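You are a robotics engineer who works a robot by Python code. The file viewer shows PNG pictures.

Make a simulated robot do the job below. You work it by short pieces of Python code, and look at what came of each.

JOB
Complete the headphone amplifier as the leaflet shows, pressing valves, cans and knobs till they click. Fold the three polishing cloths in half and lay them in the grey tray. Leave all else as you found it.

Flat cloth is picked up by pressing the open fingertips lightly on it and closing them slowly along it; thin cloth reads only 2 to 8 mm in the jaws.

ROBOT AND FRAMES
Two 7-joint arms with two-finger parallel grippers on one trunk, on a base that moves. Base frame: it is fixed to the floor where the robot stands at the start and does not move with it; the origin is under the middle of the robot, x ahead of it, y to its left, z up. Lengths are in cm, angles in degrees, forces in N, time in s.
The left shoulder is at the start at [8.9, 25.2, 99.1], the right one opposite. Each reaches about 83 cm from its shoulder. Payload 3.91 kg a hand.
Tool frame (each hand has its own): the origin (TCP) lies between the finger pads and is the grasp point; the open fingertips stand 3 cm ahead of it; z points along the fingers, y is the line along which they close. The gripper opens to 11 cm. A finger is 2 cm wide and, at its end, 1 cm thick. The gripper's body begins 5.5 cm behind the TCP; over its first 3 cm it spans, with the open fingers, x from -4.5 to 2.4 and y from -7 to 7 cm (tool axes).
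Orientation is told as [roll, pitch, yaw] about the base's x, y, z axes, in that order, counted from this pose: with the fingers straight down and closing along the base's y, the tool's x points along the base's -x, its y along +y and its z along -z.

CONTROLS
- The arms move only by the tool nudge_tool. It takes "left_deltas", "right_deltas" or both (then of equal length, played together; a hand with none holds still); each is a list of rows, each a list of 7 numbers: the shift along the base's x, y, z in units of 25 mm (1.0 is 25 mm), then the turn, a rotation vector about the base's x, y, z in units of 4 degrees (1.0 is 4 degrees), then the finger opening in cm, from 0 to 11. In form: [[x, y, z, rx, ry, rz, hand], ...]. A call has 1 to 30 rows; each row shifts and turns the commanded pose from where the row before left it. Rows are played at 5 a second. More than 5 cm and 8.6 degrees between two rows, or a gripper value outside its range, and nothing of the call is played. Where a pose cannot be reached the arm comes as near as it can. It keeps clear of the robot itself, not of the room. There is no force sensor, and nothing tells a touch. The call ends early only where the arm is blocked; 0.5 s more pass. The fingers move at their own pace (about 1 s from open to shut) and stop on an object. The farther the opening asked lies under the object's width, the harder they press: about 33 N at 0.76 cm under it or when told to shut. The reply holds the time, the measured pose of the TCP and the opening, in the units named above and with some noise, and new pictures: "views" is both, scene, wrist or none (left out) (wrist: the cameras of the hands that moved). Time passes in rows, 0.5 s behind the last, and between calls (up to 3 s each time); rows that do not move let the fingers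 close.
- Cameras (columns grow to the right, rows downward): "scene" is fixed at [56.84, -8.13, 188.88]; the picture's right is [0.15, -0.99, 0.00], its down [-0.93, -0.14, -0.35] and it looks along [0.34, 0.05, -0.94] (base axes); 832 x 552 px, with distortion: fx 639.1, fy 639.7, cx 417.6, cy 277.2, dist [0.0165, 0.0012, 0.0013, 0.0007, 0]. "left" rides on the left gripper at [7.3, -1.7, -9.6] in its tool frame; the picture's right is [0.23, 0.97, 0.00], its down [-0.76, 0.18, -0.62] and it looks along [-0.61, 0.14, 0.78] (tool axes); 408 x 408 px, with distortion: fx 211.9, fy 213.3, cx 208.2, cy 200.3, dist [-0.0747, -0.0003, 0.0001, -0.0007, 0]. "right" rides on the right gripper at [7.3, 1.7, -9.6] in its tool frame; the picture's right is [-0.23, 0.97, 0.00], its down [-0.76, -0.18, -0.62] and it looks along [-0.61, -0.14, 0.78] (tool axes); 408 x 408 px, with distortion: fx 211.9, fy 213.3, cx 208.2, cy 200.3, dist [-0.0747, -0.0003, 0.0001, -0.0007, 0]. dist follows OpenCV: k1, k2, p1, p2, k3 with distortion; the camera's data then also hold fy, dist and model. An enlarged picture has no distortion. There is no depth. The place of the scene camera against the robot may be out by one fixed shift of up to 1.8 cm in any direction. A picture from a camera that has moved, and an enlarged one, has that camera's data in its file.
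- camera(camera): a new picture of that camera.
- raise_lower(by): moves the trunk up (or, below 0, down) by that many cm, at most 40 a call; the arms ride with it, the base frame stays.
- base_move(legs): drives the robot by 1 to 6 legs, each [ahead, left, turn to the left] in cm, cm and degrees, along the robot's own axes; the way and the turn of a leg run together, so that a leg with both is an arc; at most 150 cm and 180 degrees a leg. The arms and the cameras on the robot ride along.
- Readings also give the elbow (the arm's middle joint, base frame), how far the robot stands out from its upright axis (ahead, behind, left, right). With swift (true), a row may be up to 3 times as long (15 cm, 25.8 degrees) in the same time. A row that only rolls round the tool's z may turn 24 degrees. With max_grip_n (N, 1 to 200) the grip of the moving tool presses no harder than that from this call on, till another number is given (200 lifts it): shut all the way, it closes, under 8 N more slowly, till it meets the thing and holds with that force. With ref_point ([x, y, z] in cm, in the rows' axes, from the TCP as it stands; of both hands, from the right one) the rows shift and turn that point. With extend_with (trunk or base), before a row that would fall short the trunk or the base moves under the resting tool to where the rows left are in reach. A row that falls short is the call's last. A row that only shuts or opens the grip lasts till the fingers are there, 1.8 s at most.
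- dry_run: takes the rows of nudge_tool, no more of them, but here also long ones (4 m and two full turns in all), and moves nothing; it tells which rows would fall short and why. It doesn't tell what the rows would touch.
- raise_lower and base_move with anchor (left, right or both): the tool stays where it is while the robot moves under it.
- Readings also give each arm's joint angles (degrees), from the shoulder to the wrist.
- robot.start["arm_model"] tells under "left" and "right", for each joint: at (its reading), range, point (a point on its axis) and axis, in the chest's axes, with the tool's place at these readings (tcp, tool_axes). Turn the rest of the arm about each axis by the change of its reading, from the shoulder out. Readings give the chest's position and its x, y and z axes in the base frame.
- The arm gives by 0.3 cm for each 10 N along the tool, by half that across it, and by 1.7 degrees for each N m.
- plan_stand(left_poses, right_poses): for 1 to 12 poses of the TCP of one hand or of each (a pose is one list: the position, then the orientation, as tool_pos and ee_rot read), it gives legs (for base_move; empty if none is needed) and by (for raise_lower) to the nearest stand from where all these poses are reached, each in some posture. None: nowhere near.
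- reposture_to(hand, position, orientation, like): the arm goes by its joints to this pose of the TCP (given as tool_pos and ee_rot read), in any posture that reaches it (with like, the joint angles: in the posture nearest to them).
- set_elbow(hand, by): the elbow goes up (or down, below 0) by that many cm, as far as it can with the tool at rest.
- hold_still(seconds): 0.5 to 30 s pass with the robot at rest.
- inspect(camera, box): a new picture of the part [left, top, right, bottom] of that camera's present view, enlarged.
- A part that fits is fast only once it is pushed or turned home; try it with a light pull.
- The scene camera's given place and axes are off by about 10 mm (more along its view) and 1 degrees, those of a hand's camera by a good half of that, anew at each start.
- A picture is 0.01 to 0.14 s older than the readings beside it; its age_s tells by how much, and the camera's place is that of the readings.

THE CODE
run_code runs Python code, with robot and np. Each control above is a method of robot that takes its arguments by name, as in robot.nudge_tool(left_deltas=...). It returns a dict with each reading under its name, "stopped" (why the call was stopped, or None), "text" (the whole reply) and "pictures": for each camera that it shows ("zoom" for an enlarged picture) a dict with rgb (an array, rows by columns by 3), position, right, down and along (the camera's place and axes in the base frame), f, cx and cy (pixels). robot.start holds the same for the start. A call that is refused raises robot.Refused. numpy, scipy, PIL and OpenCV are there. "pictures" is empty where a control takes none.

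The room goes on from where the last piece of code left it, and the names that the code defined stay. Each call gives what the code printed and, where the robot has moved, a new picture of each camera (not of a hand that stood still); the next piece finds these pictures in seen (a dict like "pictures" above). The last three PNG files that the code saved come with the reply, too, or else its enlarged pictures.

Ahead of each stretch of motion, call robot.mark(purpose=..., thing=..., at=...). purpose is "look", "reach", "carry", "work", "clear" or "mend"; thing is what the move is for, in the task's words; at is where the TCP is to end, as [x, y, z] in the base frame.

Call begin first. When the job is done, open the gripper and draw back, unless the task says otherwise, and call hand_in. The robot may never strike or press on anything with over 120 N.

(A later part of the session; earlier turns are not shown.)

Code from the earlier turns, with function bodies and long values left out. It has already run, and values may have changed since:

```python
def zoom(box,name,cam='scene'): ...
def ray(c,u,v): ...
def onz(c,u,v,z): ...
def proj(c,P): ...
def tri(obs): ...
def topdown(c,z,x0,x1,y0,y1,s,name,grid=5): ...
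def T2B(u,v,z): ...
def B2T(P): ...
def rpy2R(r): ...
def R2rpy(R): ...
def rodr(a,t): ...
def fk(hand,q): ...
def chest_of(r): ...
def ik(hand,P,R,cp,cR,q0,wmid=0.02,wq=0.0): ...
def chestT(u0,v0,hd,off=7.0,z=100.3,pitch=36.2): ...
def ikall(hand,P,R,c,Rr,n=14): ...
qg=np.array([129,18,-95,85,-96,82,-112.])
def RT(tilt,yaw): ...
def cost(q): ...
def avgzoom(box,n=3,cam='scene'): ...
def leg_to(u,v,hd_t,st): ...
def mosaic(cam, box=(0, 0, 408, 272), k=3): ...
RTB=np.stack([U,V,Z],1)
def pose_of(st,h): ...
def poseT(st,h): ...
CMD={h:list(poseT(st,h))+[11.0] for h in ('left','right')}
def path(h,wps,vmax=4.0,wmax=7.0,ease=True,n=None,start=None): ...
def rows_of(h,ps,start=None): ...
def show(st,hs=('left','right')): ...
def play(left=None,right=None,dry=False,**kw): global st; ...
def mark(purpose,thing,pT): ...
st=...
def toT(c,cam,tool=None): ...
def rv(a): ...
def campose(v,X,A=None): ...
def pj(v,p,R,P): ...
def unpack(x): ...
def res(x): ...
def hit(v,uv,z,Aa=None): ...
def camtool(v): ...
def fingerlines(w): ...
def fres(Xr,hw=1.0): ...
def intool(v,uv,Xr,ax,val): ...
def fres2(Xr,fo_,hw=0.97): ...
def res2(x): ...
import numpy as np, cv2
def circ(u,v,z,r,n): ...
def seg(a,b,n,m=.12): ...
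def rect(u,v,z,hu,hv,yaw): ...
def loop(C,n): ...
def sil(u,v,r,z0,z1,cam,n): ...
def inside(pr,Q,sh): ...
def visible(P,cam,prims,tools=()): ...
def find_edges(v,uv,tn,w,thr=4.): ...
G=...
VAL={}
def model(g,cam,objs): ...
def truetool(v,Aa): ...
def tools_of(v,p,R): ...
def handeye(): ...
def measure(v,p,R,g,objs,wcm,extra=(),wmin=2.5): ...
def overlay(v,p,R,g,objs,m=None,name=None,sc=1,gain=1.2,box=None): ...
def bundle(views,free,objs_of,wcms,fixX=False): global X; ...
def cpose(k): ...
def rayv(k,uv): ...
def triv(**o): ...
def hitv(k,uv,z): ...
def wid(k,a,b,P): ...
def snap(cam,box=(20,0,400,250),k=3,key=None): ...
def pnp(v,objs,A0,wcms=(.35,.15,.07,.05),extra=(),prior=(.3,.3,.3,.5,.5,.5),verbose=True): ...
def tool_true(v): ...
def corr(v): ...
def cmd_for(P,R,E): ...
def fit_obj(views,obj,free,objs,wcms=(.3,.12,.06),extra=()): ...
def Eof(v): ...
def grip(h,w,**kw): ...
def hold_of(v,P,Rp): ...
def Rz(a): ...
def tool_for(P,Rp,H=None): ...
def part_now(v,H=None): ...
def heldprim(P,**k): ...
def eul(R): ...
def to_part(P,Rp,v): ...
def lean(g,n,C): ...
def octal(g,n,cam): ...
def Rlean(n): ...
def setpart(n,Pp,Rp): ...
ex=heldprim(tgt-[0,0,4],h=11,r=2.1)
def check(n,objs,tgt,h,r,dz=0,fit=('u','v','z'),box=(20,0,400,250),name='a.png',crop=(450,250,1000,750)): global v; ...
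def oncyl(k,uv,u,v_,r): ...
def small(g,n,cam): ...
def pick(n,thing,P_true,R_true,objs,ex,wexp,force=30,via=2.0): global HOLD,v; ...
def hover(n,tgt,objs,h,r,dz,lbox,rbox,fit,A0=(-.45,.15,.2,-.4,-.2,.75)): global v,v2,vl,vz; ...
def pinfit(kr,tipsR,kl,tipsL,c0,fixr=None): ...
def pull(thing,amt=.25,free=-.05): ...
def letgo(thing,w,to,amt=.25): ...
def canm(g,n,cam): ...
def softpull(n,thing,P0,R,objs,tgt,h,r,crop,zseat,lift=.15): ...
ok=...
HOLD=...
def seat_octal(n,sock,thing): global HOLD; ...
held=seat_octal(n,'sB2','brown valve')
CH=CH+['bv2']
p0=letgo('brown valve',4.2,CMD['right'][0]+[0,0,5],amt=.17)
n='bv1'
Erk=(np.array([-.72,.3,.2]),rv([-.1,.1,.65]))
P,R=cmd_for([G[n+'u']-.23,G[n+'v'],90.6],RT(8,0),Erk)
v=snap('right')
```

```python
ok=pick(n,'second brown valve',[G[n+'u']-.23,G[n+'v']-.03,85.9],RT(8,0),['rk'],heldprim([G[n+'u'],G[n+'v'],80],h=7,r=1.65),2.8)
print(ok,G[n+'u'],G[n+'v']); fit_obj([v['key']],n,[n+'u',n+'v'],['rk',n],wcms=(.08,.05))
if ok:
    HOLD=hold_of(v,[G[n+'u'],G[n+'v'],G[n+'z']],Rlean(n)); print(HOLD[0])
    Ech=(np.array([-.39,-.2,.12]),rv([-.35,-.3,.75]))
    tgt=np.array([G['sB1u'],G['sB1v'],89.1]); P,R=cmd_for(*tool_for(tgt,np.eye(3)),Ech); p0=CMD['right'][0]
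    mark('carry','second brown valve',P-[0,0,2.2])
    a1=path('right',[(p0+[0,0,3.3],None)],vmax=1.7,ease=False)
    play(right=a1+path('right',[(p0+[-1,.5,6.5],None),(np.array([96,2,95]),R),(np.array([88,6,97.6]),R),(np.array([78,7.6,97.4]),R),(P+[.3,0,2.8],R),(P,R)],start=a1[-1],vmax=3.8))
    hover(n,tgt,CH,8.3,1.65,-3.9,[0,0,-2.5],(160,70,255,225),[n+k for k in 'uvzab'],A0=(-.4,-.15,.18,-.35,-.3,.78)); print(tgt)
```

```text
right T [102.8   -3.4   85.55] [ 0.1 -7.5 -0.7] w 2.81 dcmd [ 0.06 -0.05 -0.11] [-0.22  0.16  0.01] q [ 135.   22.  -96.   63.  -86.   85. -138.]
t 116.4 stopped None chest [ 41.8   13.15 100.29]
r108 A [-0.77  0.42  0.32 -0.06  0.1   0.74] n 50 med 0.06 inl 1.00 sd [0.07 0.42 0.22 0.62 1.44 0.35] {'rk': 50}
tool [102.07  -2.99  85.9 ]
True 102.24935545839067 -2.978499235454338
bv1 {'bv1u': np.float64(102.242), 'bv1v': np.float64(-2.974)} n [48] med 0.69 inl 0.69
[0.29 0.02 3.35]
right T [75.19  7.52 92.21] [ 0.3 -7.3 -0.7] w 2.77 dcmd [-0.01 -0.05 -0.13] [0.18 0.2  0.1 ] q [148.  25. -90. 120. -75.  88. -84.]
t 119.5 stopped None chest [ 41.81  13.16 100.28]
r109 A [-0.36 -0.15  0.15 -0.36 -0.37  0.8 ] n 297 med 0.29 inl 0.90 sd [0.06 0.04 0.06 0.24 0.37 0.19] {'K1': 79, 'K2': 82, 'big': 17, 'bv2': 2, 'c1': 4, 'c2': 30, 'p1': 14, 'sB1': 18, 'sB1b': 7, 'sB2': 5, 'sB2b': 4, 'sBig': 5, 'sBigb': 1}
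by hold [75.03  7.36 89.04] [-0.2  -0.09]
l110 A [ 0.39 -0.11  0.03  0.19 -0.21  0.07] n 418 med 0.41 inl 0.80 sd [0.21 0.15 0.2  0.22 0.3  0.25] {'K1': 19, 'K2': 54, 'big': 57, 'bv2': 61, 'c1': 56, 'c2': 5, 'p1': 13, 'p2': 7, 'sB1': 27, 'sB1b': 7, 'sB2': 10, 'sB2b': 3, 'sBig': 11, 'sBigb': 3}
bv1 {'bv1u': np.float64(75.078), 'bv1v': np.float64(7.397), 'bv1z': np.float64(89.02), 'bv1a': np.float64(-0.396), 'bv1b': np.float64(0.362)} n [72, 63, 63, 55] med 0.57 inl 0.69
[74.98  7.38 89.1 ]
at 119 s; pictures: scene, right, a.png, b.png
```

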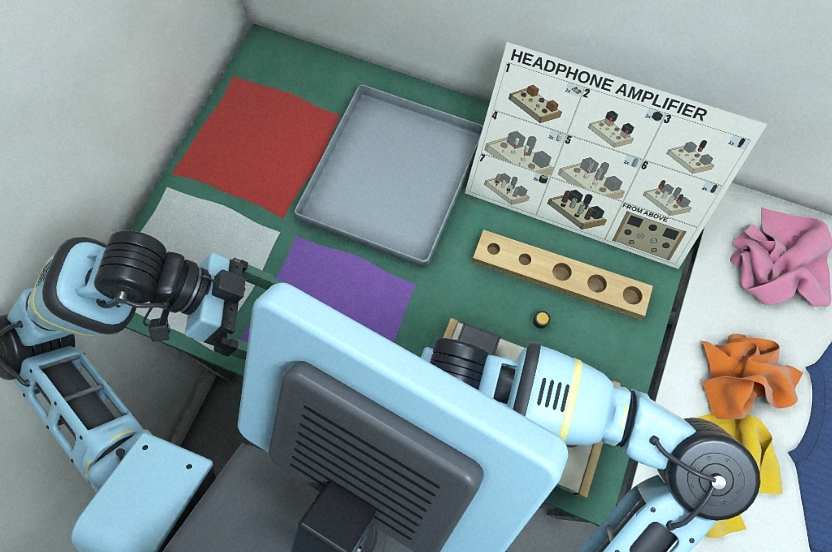

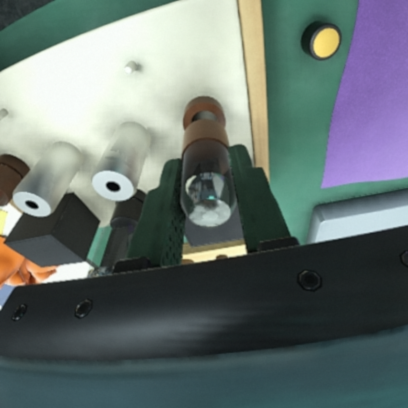

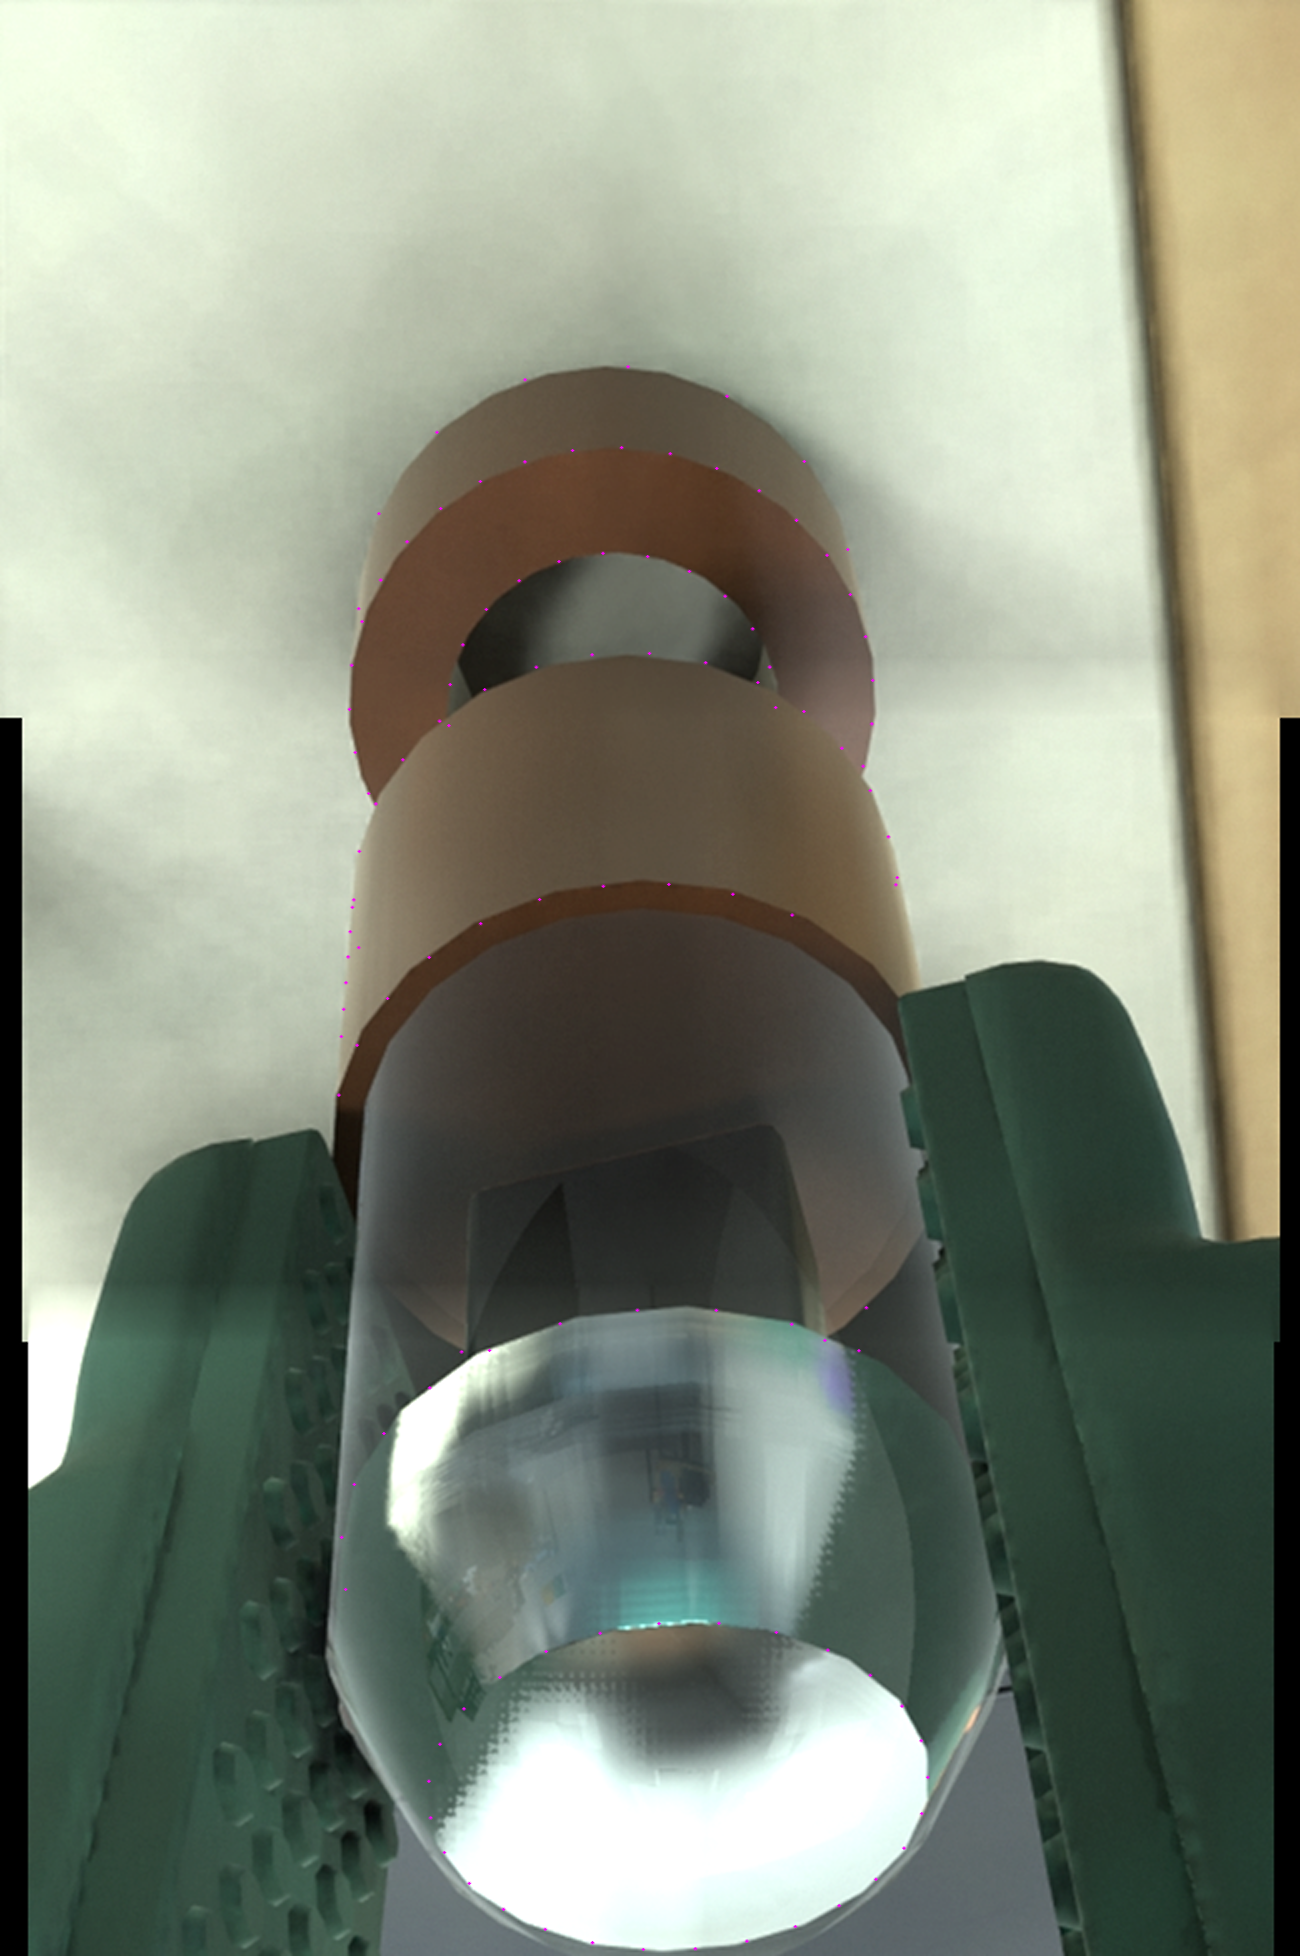

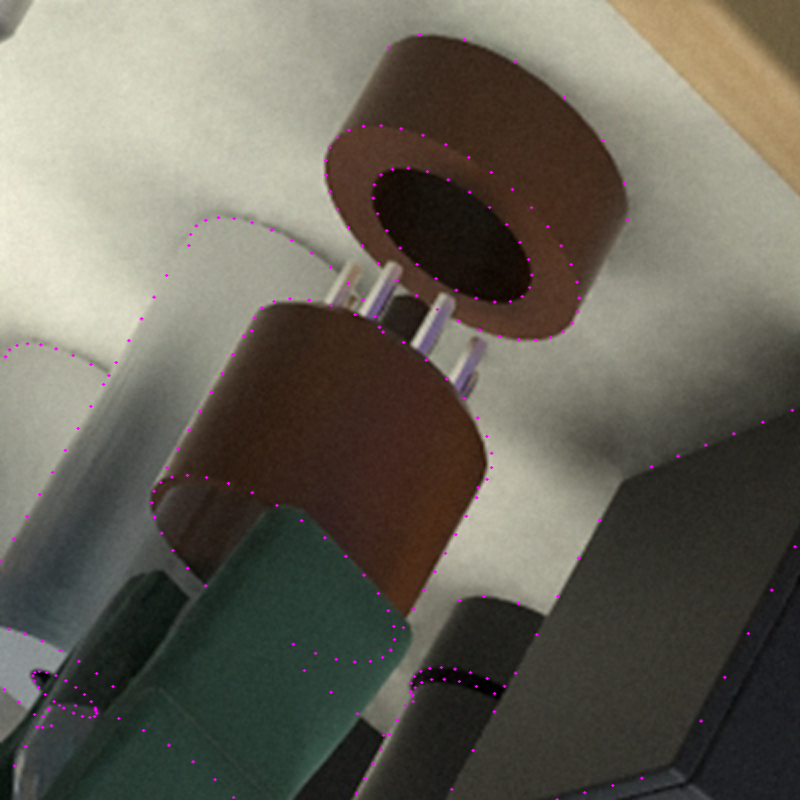

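```python
G[n+'u']-=.02
held=seat_octal(n,'sB1','second brown valve'); print(held)
c,Rr=chest_of(st); c=RTB.T@c; Rr=RTB.T@Rr
for nm,P,t,y in [('k1',(72.8,18.4,81.3),3,0),('k1',(72.8,18.4,81.3),0,0),('p1',(70.3,3.6,86.1),3,0),('p2',(70.2,-8.5,86.1),3,0),('p2',(70.2,-8.5,85.2),0,0),('k2',(93.5,-2.7,81.2),0,-60),('k2',(93.5,-2.7,81.2),0,-90),('k2',(93.5,-2.7,81.2),0,-45)]:
    q,e,mg,el=ik('right',P,RT(t,y),c,Rr,qg); w=c+Rr@fk('right',q)[2][5]
    tt=np.linspace(0,1,50)[:,None]; seg_=el+tt*(w-el); 
    print(nm,t,y,q.round(),round(e,2),el.round(1),'forearm axis to big valve top',np.linalg.norm(seg_-[82.1,-2.56,93.6],axis=1).min().round(1),'cam',(np.array(P)+RT(t,y)@[7.3,1.7,-9.6]).round(1))
print(st['right_elbow'],B2T(st['right_elbow']))
```

```text
[0.26 0.06 3.37]
right T [75.06  7.55 90.89] [ 0.3 -7.4 -0.6] w 2.77 dcmd [-0.08  0.01  0.02] [-0.18 -0.3   0.2 ] q [147.  25. -91. 121. -77.  87. -84.]
t 120.5 stopped None chest [ 41.77  13.16 100.29]
r113 A [-0.39 -0.13  0.18 -0.33 -0.37  0.83] n 251 med 0.26 inl 0.95 sd [0.06 0.04 0.06 0.26 0.41 0.2 ] {'K1': 84, 'K2': 74, 'big': 16, 'c2': 20, 'p1': 14, 'sB1': 18, 'sB1b': 7, 'sB2': 1, 'sB2b': 3, 'sBigb': 1}
part by hold [74.95  7.41 87.73] lean [-0.51  0.37]
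bv1 {'bv1u': np.float64(74.96), 'bv1v': np.float64(7.408), 'bv1z': np.float64(87.733)} n [74] med 0.27 inl 0.89
right T [75.07  7.49 90.07] [ 0.6 -7.3 -0.8] w 2.77 dcmd [-0.08 -0.02  0.8 ] [ 0.11 -0.2   0.04] q [146.  25. -92. 122. -78.  87. -83.]
t 121.7 stopped None chest [ 41.7   13.15 100.3 ]
r114 A [-0.4  -0.12  0.21 -0.3  -0.39  0.83] n 230 med 0.24 inl 0.96 sd [0.05 0.04 0.06 0.26 0.41 0.2 ] {'K1': 84, 'K2': 64, 'big': 14, 'c1': 1, 'c2': 19, 'p1': 14, 'sB1': 18, 'sB1b': 5, 'sB2b': 2}
part by hold [74.95  7.39 86.93] lean [-0.46  0.06]
bv1 {'bv1u': np.float64(74.96), 'bv1v': np.float64(7.395), 'bv1z': np.float64(86.943)} n [76] med 0.30 inl 0.92
right T [75.1   7.49 90.07] [ 0.6 -7.  -0.8] w 2.77 dcmd [-0.05 -0.02 -0.22] [0.12 0.1  0.04] q [146.  26. -91. 122. -78.  87. -83.]
t 122.3 stopped None chest [ 41.82  13.17 100.26]
rose by 0.0
True
k1 3 0 [134.   5. -95. 110. -87.  84. -75.] 0.0 [ 76.7 -11.9 103.4] forearm axis to big valve top 11.2 cam [65.  20.1 90.5]
k1 0 0 [133.   5. -94. 109. -84.  84. -77.] 0.0 [ 76.7 -12.1 103.1] forearm axis to big valve top 10.9 cam [65.5 20.1 90.9]
p1 3 0 [138.  32. -89. 134. -81.  89. -78.] 0.0 [ 72.7 -27.1 105.1] forearm axis to big valve top 16.6 cam [62.5  5.3 95.3]
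p2 3 0 [134.  58. -84. 142. -81.  94. -96.] 0.0 [ 63.5 -38.7 102. ] forearm axis to big valve top 18.2 cam [62.4 -6.8 95.3]
p2 0 0 [133.  58. -85. 140. -80.  94. -97.] 0.0 [ 63.7 -38.5 101.6] forearm axis to big valve top 17.0 cam [62.9 -6.8 94.8]
k2 0 -60 [131.  31. -95.  86. -86.  88. -64.] 0.0 [ 73.7 -26.3 101.3] forearm axis to big valve top 11.2 cam [91.3  4.5 90.8]
k2 0 -90 [131.  31. -95.  86. -86.  88. -35.] 0.0 [ 73.7 -26.3 101.3] forearm axis to big valve top 11.2 cam [95.2  4.6 90.8]
k2 0 -45 [131.  31. -95.  86. -86.  88. -79.] 0.0 [ 73.7 -26.3 101.3] forearm axis to big valve top 11.2 cam [89.5  3.7 90.8]
[65.72, -39.6, 109.69] [ 73.03 -23.55 109.69]
at 122 s; pictures: scene, right, c.png, a.png
```

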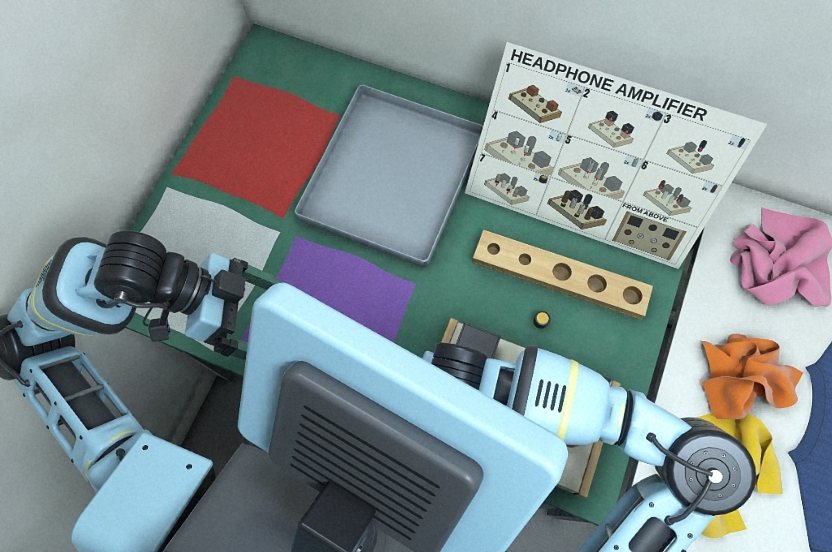

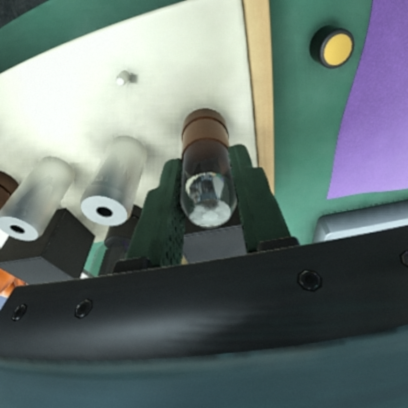

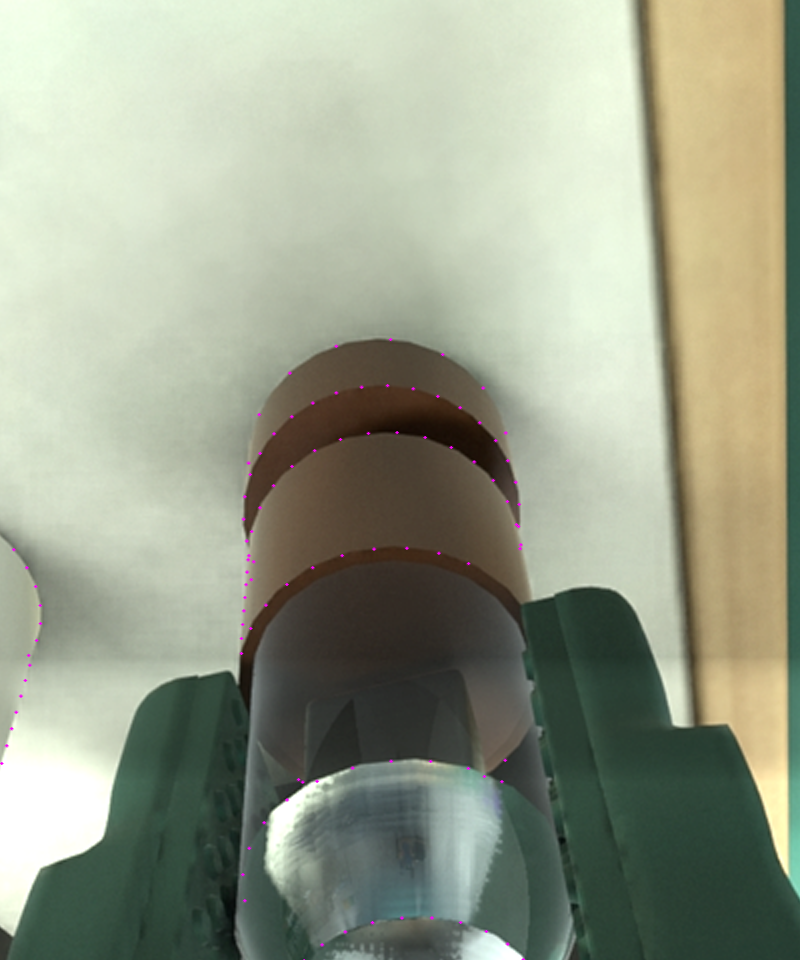

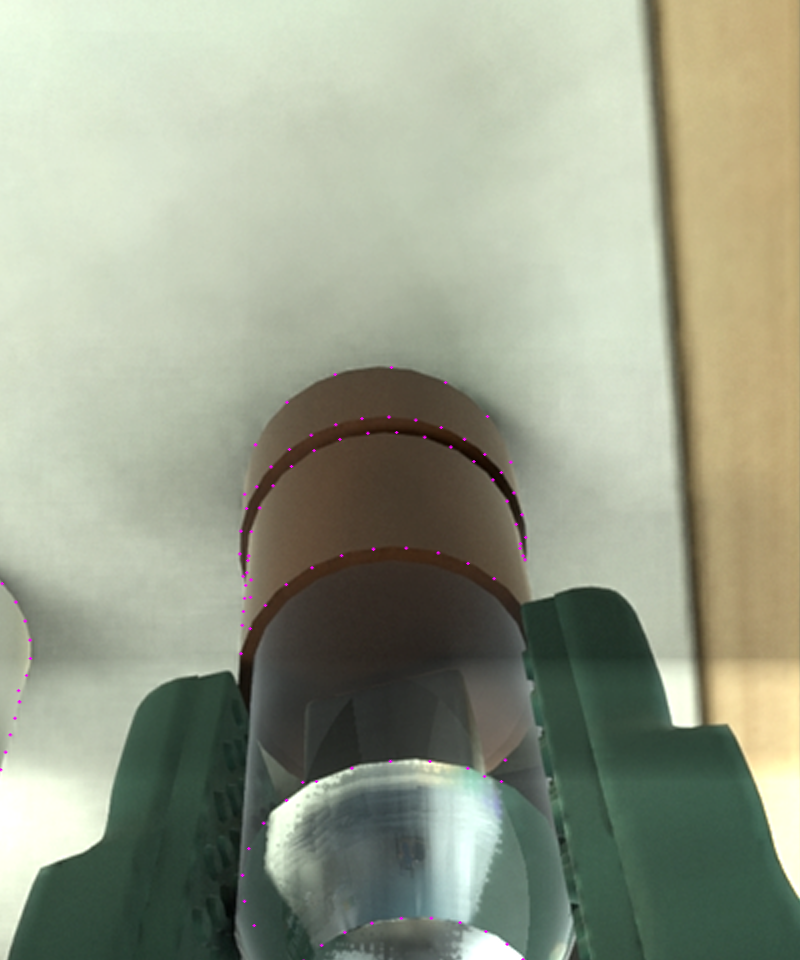

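```python
assert held
G.update({n+'u':G['sB1u'],n+'v':G['sB1v'],n+'z':86.92,n+'a':.01,n+'b':.01}); CH=CH+['bv1']
def knobm(g,n,cam):
    u,v,z=g[n+'u'],g[n+'v'],g[n+'z']; h=g['kh']
    C=[circ(u,v,z+h,g['kr'],36),circ(u,v,z+g['kb'],g['kR'],32)]+sil(u,v,g['kR'],z+.1,z+h-.3,cam,8)
    return lean(g,n,C),[dict(u=u,v=v,r=g['kR']-.04,z0=z,z1=z+h-.3),dict(u=u,v=v,r=g['kr'],z0=z,z1=z+h-.04)]
G['kb']=.02
for a_,b_ in (('N1','knob1'),('N2','knob2')): VAL[a_]=knobm; G.update({a_+'u':G[b_+'u'],a_+'v':G[b_+'v'],a_+'z':G['z0'],a_+'a':.01,a_+'b':.01})
fit_obj(['tC','l1','r89','r0'],'N1',['N1u','N1v','kR','kb','kr'],['N1'],wcms=(.08,.05))
p0=letgo('second brown valve',4.2,CMD['right'][0]+[0,0,5],amt=.17)
n='N1'; Ec=(np.array([-.42,-.35,.18]),rv([-.35,-.35,.75]))
P,R=cmd_for([G[n+'u']-.13,G[n+'v'],85.0],RT(3,0),Ec)
mark('reach','knob',[G[n+'u'],G[n+'v'],81.8])
play(right=path('right',[(p0+[-.3,0,3.3],None),(p0+[-1.2,2.5,5.5],None),(np.array([72.8,15.5,93.5]),R),(P+[0,0,4],R),(P,R,4.2)]))
v=snap('right'); OBk=['sB1',n,'p1','c1']; pnp(v,OBk,[-.44,-.28,.25,-.35,-.35,.78],extra=model(G,np.zeros(3),['bv1','K1'])[3][:-1],prior=(.2,.2,.15,.2,.2,.2)); print(tool_true(v)[0],R2rpy(tool_true(v)[1]))
overlay(v,*cpose(v['key']),G,OBk+['bv1'],name='a.png')
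```

```text
N1 {'N1u': np.float64(72.388), 'N1v': np.float64(18.193), 'kR': np.float64(1.363), 'kb': np.float64(-0.019), 'kr': np.float64(1.042)} n [70, 71, 64, 71] med 0.18 inl 0.95
right T [75.13  7.48 89.98] [ 0.6 -7.  -0.8] w 4.19 dcmd [-0.03 -0.03 -0.14] [0.12 0.1  0.04] q [146.  26. -92. 122. -78.  87. -83.]
t 123.1 stopped None chest [ 41.8   13.16 100.28]
right T [72.63 18.5  84.67] [ 0.3 -2.7 -0.8] w 4.19 dcmd [-0.04 -0.04 -0.15] [-0.05 -0.05 -0.04] q [142.   5. -96. 110. -79.  81. -76.]
t 125.0 stopped None chest [ 41.77  13.17 100.35]
r115 A [-0.35 -0.28  0.26 -0.3  -0.41  0.71] n 97 med 0.11 inl 0.91 sd [0.13 0.08 0.15 1.02 1.39 0.74] {'N1': 60, 'sB1': 21, 'sB1b': 7}
[72.33 18.17 84.93] [-0.12 -3.44 -0.14]
at 125 s; pictures: scene, right, a.png
```

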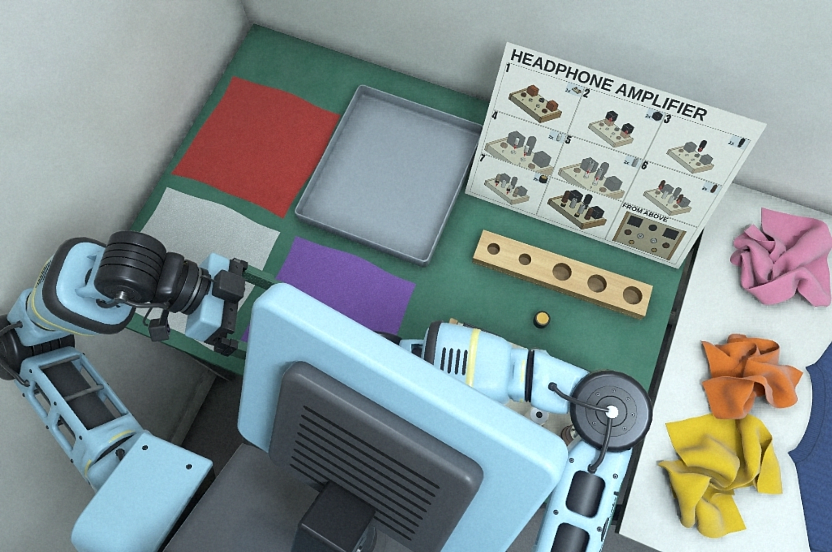

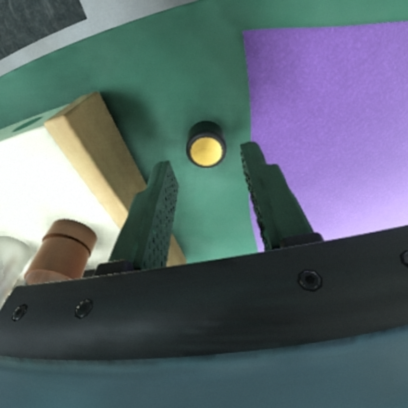

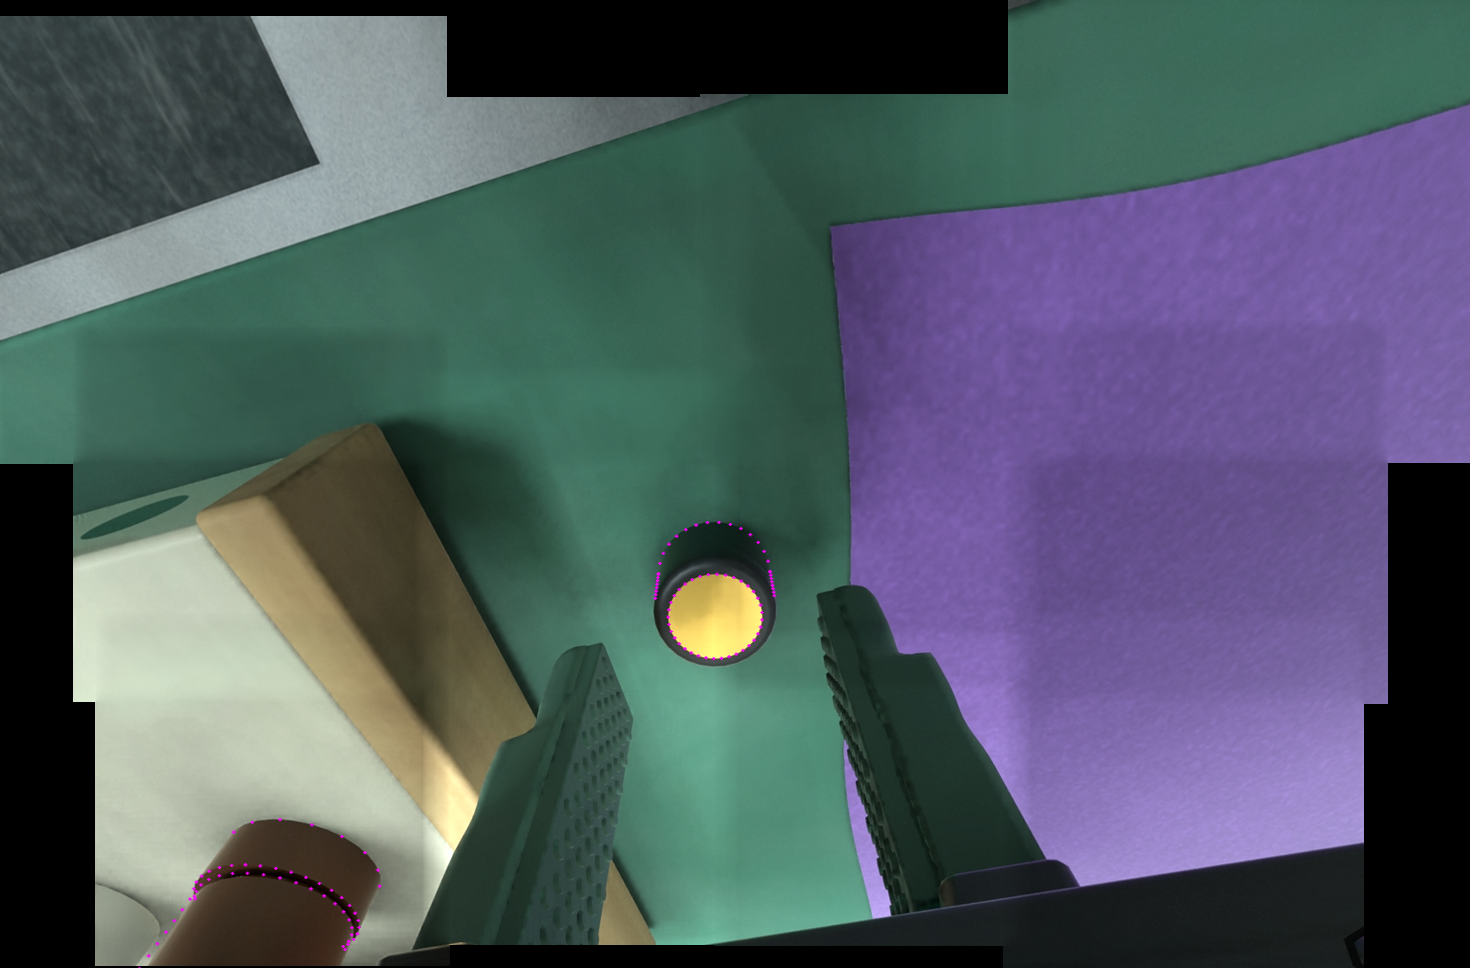

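```python
import time, inspect as _ins
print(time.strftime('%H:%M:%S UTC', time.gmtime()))
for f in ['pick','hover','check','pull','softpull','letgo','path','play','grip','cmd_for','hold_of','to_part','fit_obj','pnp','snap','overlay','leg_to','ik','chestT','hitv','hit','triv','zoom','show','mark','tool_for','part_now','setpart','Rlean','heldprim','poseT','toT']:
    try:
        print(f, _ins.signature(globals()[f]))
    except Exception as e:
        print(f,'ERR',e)
print(n, objs, ex)
print(CMD['right'][0], CMD['right'][2], R2rpy(CMD['right'][1]))
print({k:round(float(G[k]),2) for k in G if k.startswith('N') or k.startswith('p')})
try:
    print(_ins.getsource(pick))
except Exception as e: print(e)
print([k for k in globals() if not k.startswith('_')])
```

```text
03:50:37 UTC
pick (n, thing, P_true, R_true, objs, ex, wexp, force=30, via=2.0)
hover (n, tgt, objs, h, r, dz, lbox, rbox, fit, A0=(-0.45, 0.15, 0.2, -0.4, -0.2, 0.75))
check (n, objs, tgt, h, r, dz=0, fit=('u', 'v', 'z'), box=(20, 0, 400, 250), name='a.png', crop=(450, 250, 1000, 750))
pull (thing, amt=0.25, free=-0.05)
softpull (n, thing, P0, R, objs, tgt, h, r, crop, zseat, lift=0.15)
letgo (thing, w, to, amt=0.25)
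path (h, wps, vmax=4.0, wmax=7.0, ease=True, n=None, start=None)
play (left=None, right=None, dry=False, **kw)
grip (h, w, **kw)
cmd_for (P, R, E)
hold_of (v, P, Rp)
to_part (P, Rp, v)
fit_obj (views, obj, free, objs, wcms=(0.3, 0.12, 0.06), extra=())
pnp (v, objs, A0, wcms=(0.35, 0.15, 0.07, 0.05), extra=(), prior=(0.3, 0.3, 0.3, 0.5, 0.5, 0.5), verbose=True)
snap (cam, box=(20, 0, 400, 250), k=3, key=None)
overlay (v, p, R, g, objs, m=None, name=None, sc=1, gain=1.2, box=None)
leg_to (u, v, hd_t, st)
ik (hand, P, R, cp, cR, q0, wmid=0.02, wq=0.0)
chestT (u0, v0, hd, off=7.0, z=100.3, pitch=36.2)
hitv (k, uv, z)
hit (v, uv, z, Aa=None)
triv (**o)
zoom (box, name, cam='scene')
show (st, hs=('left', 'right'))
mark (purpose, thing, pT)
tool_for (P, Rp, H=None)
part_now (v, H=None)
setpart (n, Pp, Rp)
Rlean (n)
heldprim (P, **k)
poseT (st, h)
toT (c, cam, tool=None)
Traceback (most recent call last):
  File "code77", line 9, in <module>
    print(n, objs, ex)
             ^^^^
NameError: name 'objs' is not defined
at 125 s; pictures: none, as the robot has not moved
```

```python
print(n)
print(CMD['right'][0], CMD['right'][2], R2rpy(CMD['right'][1]))
print({k:round(float(G[k]),2) for k in G if k.startswith('N') or k.startswith('p')})
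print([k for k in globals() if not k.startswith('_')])
import dis
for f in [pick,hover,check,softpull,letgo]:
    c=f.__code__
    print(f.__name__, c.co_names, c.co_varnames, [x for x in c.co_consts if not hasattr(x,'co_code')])
print(CH)
```

```text
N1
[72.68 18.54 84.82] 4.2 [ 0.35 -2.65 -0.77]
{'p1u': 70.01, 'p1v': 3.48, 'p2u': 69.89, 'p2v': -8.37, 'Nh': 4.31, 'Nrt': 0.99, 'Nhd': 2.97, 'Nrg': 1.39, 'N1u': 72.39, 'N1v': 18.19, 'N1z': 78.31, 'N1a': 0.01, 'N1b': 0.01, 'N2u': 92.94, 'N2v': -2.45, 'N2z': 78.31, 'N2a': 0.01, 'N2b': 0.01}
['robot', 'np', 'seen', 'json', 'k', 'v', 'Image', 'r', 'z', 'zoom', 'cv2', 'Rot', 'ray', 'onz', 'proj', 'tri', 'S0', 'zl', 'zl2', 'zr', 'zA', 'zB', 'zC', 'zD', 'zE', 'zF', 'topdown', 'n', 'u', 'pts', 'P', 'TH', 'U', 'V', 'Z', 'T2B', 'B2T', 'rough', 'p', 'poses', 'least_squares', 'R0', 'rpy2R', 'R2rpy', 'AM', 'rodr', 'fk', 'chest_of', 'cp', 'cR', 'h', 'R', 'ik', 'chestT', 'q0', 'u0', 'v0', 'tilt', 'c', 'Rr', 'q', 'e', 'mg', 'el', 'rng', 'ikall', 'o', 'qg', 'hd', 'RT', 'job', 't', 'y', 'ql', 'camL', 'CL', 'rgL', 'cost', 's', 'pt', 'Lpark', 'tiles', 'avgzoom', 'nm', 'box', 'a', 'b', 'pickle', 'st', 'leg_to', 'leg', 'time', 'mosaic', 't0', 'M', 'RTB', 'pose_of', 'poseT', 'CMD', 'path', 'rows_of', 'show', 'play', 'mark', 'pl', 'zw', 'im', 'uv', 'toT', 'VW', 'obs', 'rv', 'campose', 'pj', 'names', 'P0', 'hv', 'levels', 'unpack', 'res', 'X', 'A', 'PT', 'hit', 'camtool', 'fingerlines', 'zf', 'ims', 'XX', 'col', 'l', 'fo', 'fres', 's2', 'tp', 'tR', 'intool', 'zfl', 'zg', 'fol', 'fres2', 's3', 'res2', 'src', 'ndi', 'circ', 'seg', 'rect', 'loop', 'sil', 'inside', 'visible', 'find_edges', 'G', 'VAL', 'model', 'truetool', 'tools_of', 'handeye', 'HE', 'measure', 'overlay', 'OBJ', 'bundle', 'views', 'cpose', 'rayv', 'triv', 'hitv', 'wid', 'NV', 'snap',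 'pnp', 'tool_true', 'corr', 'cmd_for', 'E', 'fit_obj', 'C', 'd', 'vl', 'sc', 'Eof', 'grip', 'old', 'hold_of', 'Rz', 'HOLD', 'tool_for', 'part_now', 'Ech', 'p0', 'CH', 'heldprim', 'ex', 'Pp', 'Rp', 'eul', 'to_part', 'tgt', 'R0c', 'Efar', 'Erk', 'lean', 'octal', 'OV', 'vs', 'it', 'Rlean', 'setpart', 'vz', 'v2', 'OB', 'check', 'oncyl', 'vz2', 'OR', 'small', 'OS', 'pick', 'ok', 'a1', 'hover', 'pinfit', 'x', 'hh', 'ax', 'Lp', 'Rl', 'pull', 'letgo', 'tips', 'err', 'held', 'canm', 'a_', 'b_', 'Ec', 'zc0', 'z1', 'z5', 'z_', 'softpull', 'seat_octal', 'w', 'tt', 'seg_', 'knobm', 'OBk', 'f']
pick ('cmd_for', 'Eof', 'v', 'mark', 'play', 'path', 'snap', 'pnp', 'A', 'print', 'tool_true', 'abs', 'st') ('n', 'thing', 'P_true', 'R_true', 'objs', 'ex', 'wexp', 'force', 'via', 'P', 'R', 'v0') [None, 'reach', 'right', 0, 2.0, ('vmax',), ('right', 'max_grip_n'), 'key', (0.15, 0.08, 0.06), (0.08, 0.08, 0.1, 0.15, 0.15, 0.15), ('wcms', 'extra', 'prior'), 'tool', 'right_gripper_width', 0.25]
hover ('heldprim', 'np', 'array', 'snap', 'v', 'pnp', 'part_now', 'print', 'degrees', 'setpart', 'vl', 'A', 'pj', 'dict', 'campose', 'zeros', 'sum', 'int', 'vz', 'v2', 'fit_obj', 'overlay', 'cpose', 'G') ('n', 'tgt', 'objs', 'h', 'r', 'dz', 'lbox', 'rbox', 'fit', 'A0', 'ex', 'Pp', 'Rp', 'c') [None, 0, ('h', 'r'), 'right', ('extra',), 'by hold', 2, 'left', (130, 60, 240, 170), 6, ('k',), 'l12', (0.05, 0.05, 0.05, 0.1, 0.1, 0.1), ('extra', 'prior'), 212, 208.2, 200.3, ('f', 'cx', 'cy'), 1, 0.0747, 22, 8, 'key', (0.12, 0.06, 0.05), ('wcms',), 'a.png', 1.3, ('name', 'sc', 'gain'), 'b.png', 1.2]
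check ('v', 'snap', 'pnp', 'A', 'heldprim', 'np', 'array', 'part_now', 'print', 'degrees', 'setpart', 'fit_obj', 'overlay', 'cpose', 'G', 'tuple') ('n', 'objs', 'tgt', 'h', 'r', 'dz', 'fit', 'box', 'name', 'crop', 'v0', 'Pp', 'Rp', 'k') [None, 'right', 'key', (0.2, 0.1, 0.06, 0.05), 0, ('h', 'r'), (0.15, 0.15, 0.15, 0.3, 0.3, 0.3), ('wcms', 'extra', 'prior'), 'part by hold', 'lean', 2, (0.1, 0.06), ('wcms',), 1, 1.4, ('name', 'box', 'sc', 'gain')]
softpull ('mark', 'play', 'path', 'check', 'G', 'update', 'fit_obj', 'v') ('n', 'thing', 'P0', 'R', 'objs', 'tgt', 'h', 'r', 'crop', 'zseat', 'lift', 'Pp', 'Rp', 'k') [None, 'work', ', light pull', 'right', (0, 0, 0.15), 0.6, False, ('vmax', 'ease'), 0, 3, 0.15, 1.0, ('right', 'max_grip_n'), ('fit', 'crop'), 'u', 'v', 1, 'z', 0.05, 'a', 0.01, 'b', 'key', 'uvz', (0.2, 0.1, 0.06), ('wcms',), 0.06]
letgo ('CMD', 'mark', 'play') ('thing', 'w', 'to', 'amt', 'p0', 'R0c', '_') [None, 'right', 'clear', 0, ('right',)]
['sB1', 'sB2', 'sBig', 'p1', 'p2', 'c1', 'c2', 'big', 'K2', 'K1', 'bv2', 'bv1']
at 125 s; pictures: none, as the robot has not moved
```

```python
print(OBk); print(ex if not callable(ex) else 'fn')
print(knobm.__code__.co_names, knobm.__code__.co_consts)
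print({k:round(float(G[k]),2) for k in G})
print(v['key'])
overlay(v,*cpose(v['key']),G,OBk,name='a.png',sc=1,gain=1.3)
```

```text
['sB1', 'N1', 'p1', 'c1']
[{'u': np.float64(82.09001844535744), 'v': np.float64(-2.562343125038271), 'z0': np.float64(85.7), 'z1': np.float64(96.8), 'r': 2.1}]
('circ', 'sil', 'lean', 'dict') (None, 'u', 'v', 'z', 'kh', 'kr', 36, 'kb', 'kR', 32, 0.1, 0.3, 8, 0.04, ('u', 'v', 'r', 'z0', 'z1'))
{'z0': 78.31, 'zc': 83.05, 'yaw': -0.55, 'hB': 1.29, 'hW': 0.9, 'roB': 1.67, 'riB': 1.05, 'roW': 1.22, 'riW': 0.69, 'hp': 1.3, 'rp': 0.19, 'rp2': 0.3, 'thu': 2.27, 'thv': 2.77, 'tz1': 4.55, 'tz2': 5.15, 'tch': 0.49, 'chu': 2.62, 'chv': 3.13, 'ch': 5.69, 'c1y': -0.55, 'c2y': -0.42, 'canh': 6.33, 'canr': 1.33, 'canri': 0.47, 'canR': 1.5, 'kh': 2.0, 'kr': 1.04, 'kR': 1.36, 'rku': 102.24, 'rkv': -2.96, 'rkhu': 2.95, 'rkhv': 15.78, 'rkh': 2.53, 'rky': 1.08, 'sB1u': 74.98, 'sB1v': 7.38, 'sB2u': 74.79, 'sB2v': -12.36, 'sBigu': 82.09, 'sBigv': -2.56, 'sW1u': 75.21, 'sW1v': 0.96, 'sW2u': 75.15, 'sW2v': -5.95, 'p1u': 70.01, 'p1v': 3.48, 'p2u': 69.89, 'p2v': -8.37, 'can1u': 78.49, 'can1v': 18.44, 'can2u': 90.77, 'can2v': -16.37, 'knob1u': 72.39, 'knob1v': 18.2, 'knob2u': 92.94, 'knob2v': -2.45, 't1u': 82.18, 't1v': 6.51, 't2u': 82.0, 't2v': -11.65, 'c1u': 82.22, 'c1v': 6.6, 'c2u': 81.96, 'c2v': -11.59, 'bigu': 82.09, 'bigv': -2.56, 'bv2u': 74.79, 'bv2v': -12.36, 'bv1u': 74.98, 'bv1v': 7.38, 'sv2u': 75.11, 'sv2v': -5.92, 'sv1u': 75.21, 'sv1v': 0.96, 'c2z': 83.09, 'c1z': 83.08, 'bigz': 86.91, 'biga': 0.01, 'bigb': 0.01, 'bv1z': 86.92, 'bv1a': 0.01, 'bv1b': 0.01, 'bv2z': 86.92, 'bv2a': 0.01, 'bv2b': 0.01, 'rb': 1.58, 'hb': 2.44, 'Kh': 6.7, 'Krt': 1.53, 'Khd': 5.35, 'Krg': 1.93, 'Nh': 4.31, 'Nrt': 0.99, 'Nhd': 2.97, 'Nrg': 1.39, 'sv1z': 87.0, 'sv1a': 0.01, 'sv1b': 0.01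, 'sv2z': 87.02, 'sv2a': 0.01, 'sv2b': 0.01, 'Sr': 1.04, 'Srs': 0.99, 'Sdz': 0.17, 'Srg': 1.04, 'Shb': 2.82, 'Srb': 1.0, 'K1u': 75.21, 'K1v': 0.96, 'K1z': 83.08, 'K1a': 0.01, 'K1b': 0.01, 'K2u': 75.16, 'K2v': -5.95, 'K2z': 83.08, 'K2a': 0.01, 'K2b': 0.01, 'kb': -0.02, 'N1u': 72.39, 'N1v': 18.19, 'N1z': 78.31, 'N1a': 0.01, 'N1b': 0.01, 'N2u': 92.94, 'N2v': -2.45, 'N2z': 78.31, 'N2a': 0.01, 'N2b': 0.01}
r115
at 125 s; pictures: a.png
```

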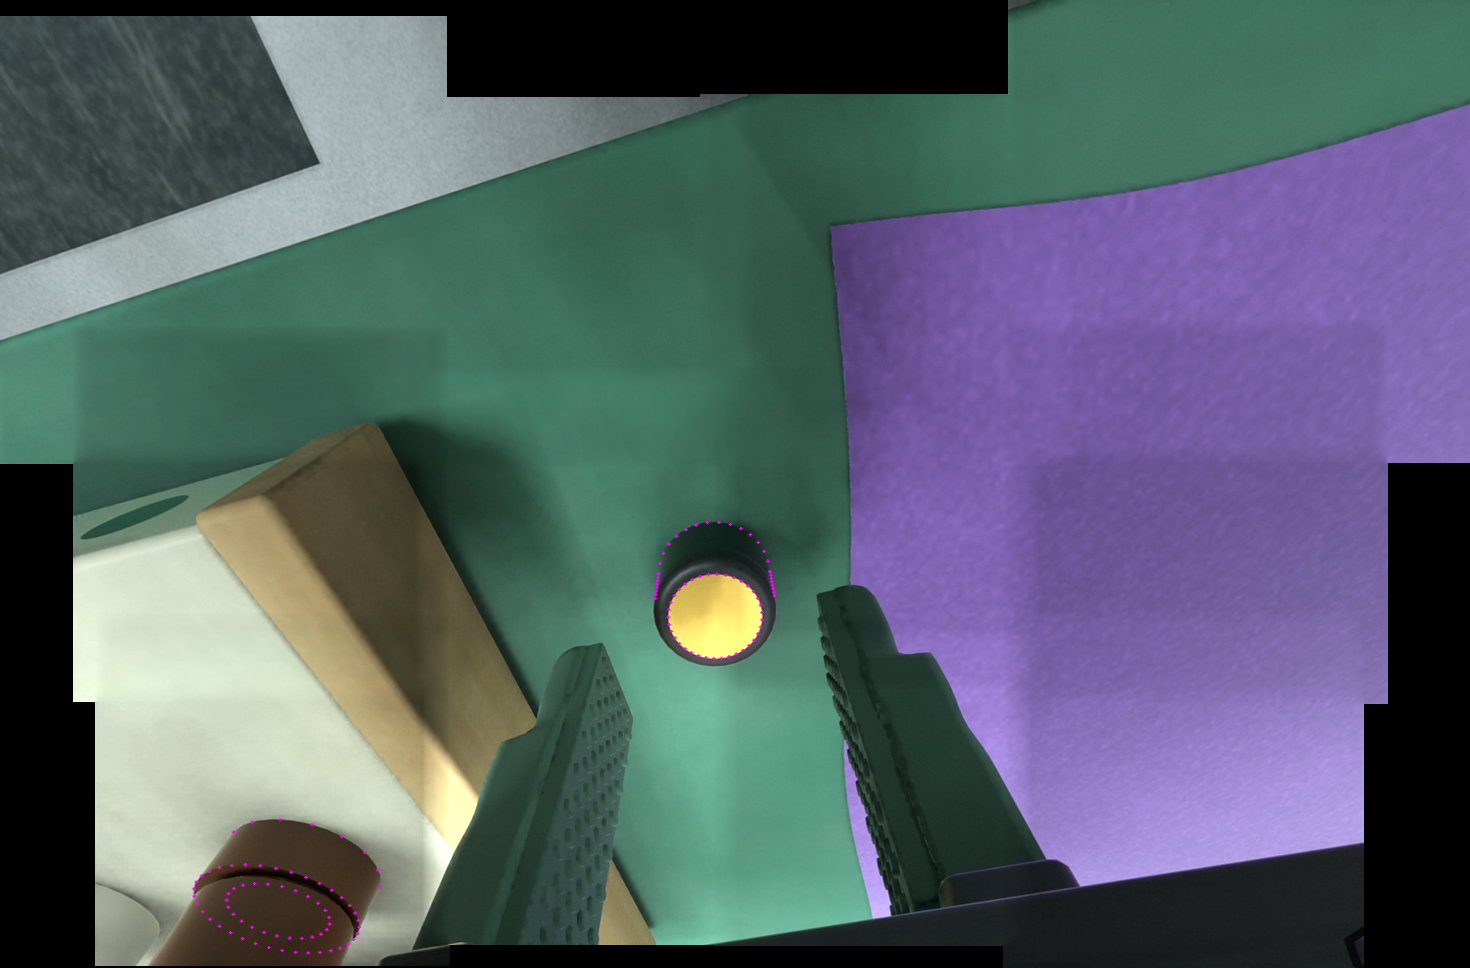

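```python
n='N1'
ok=pick('N1','knob',np.array([G['N1u']-.13,G['N1v']-.02,81.8]),RT(3,0),OBk,ex,2.65)
print(ok, st['right_gripper_width'])
print(fit_obj([v['key']],'N1',['N1u','N1v'],['N1'],wcms=(0.2,0.1,0.06)))
print(G['N1u'],G['N1v'])
overlay(v,*cpose(v['key']),G,OBk,name='a.png',sc=1,gain=1.3)
```

```text
right T [72.52 18.52 81.54] [ 0.4 -2.2 -0.8] w 2.71 dcmd [-0.09 -0.02 -0.15] [-0.07  0.01 -0.18] q [139.   5. -99. 110. -82.  78. -75.]
t 126.4 stopped None chest [ 41.78  13.17 100.35]
r116 A [-0.35 -0.35  0.3  -0.24 -0.52  0.8 ] n 60 med 0.20 inl 0.97 sd [0.11 0.04 0.15 0.97 1.5  0.86] {'N1': 54, 'sB1b': 4}
tool [72.23 18.13 81.83]
True 2.71
N1 {'N1u': np.float64(72.388), 'N1v': np.float64(18.193)} n [56] med 0.23 inl 0.96
None
72.38767069214053 18.193099378322987
at 126 s; pictures: scene, right, a.png
```

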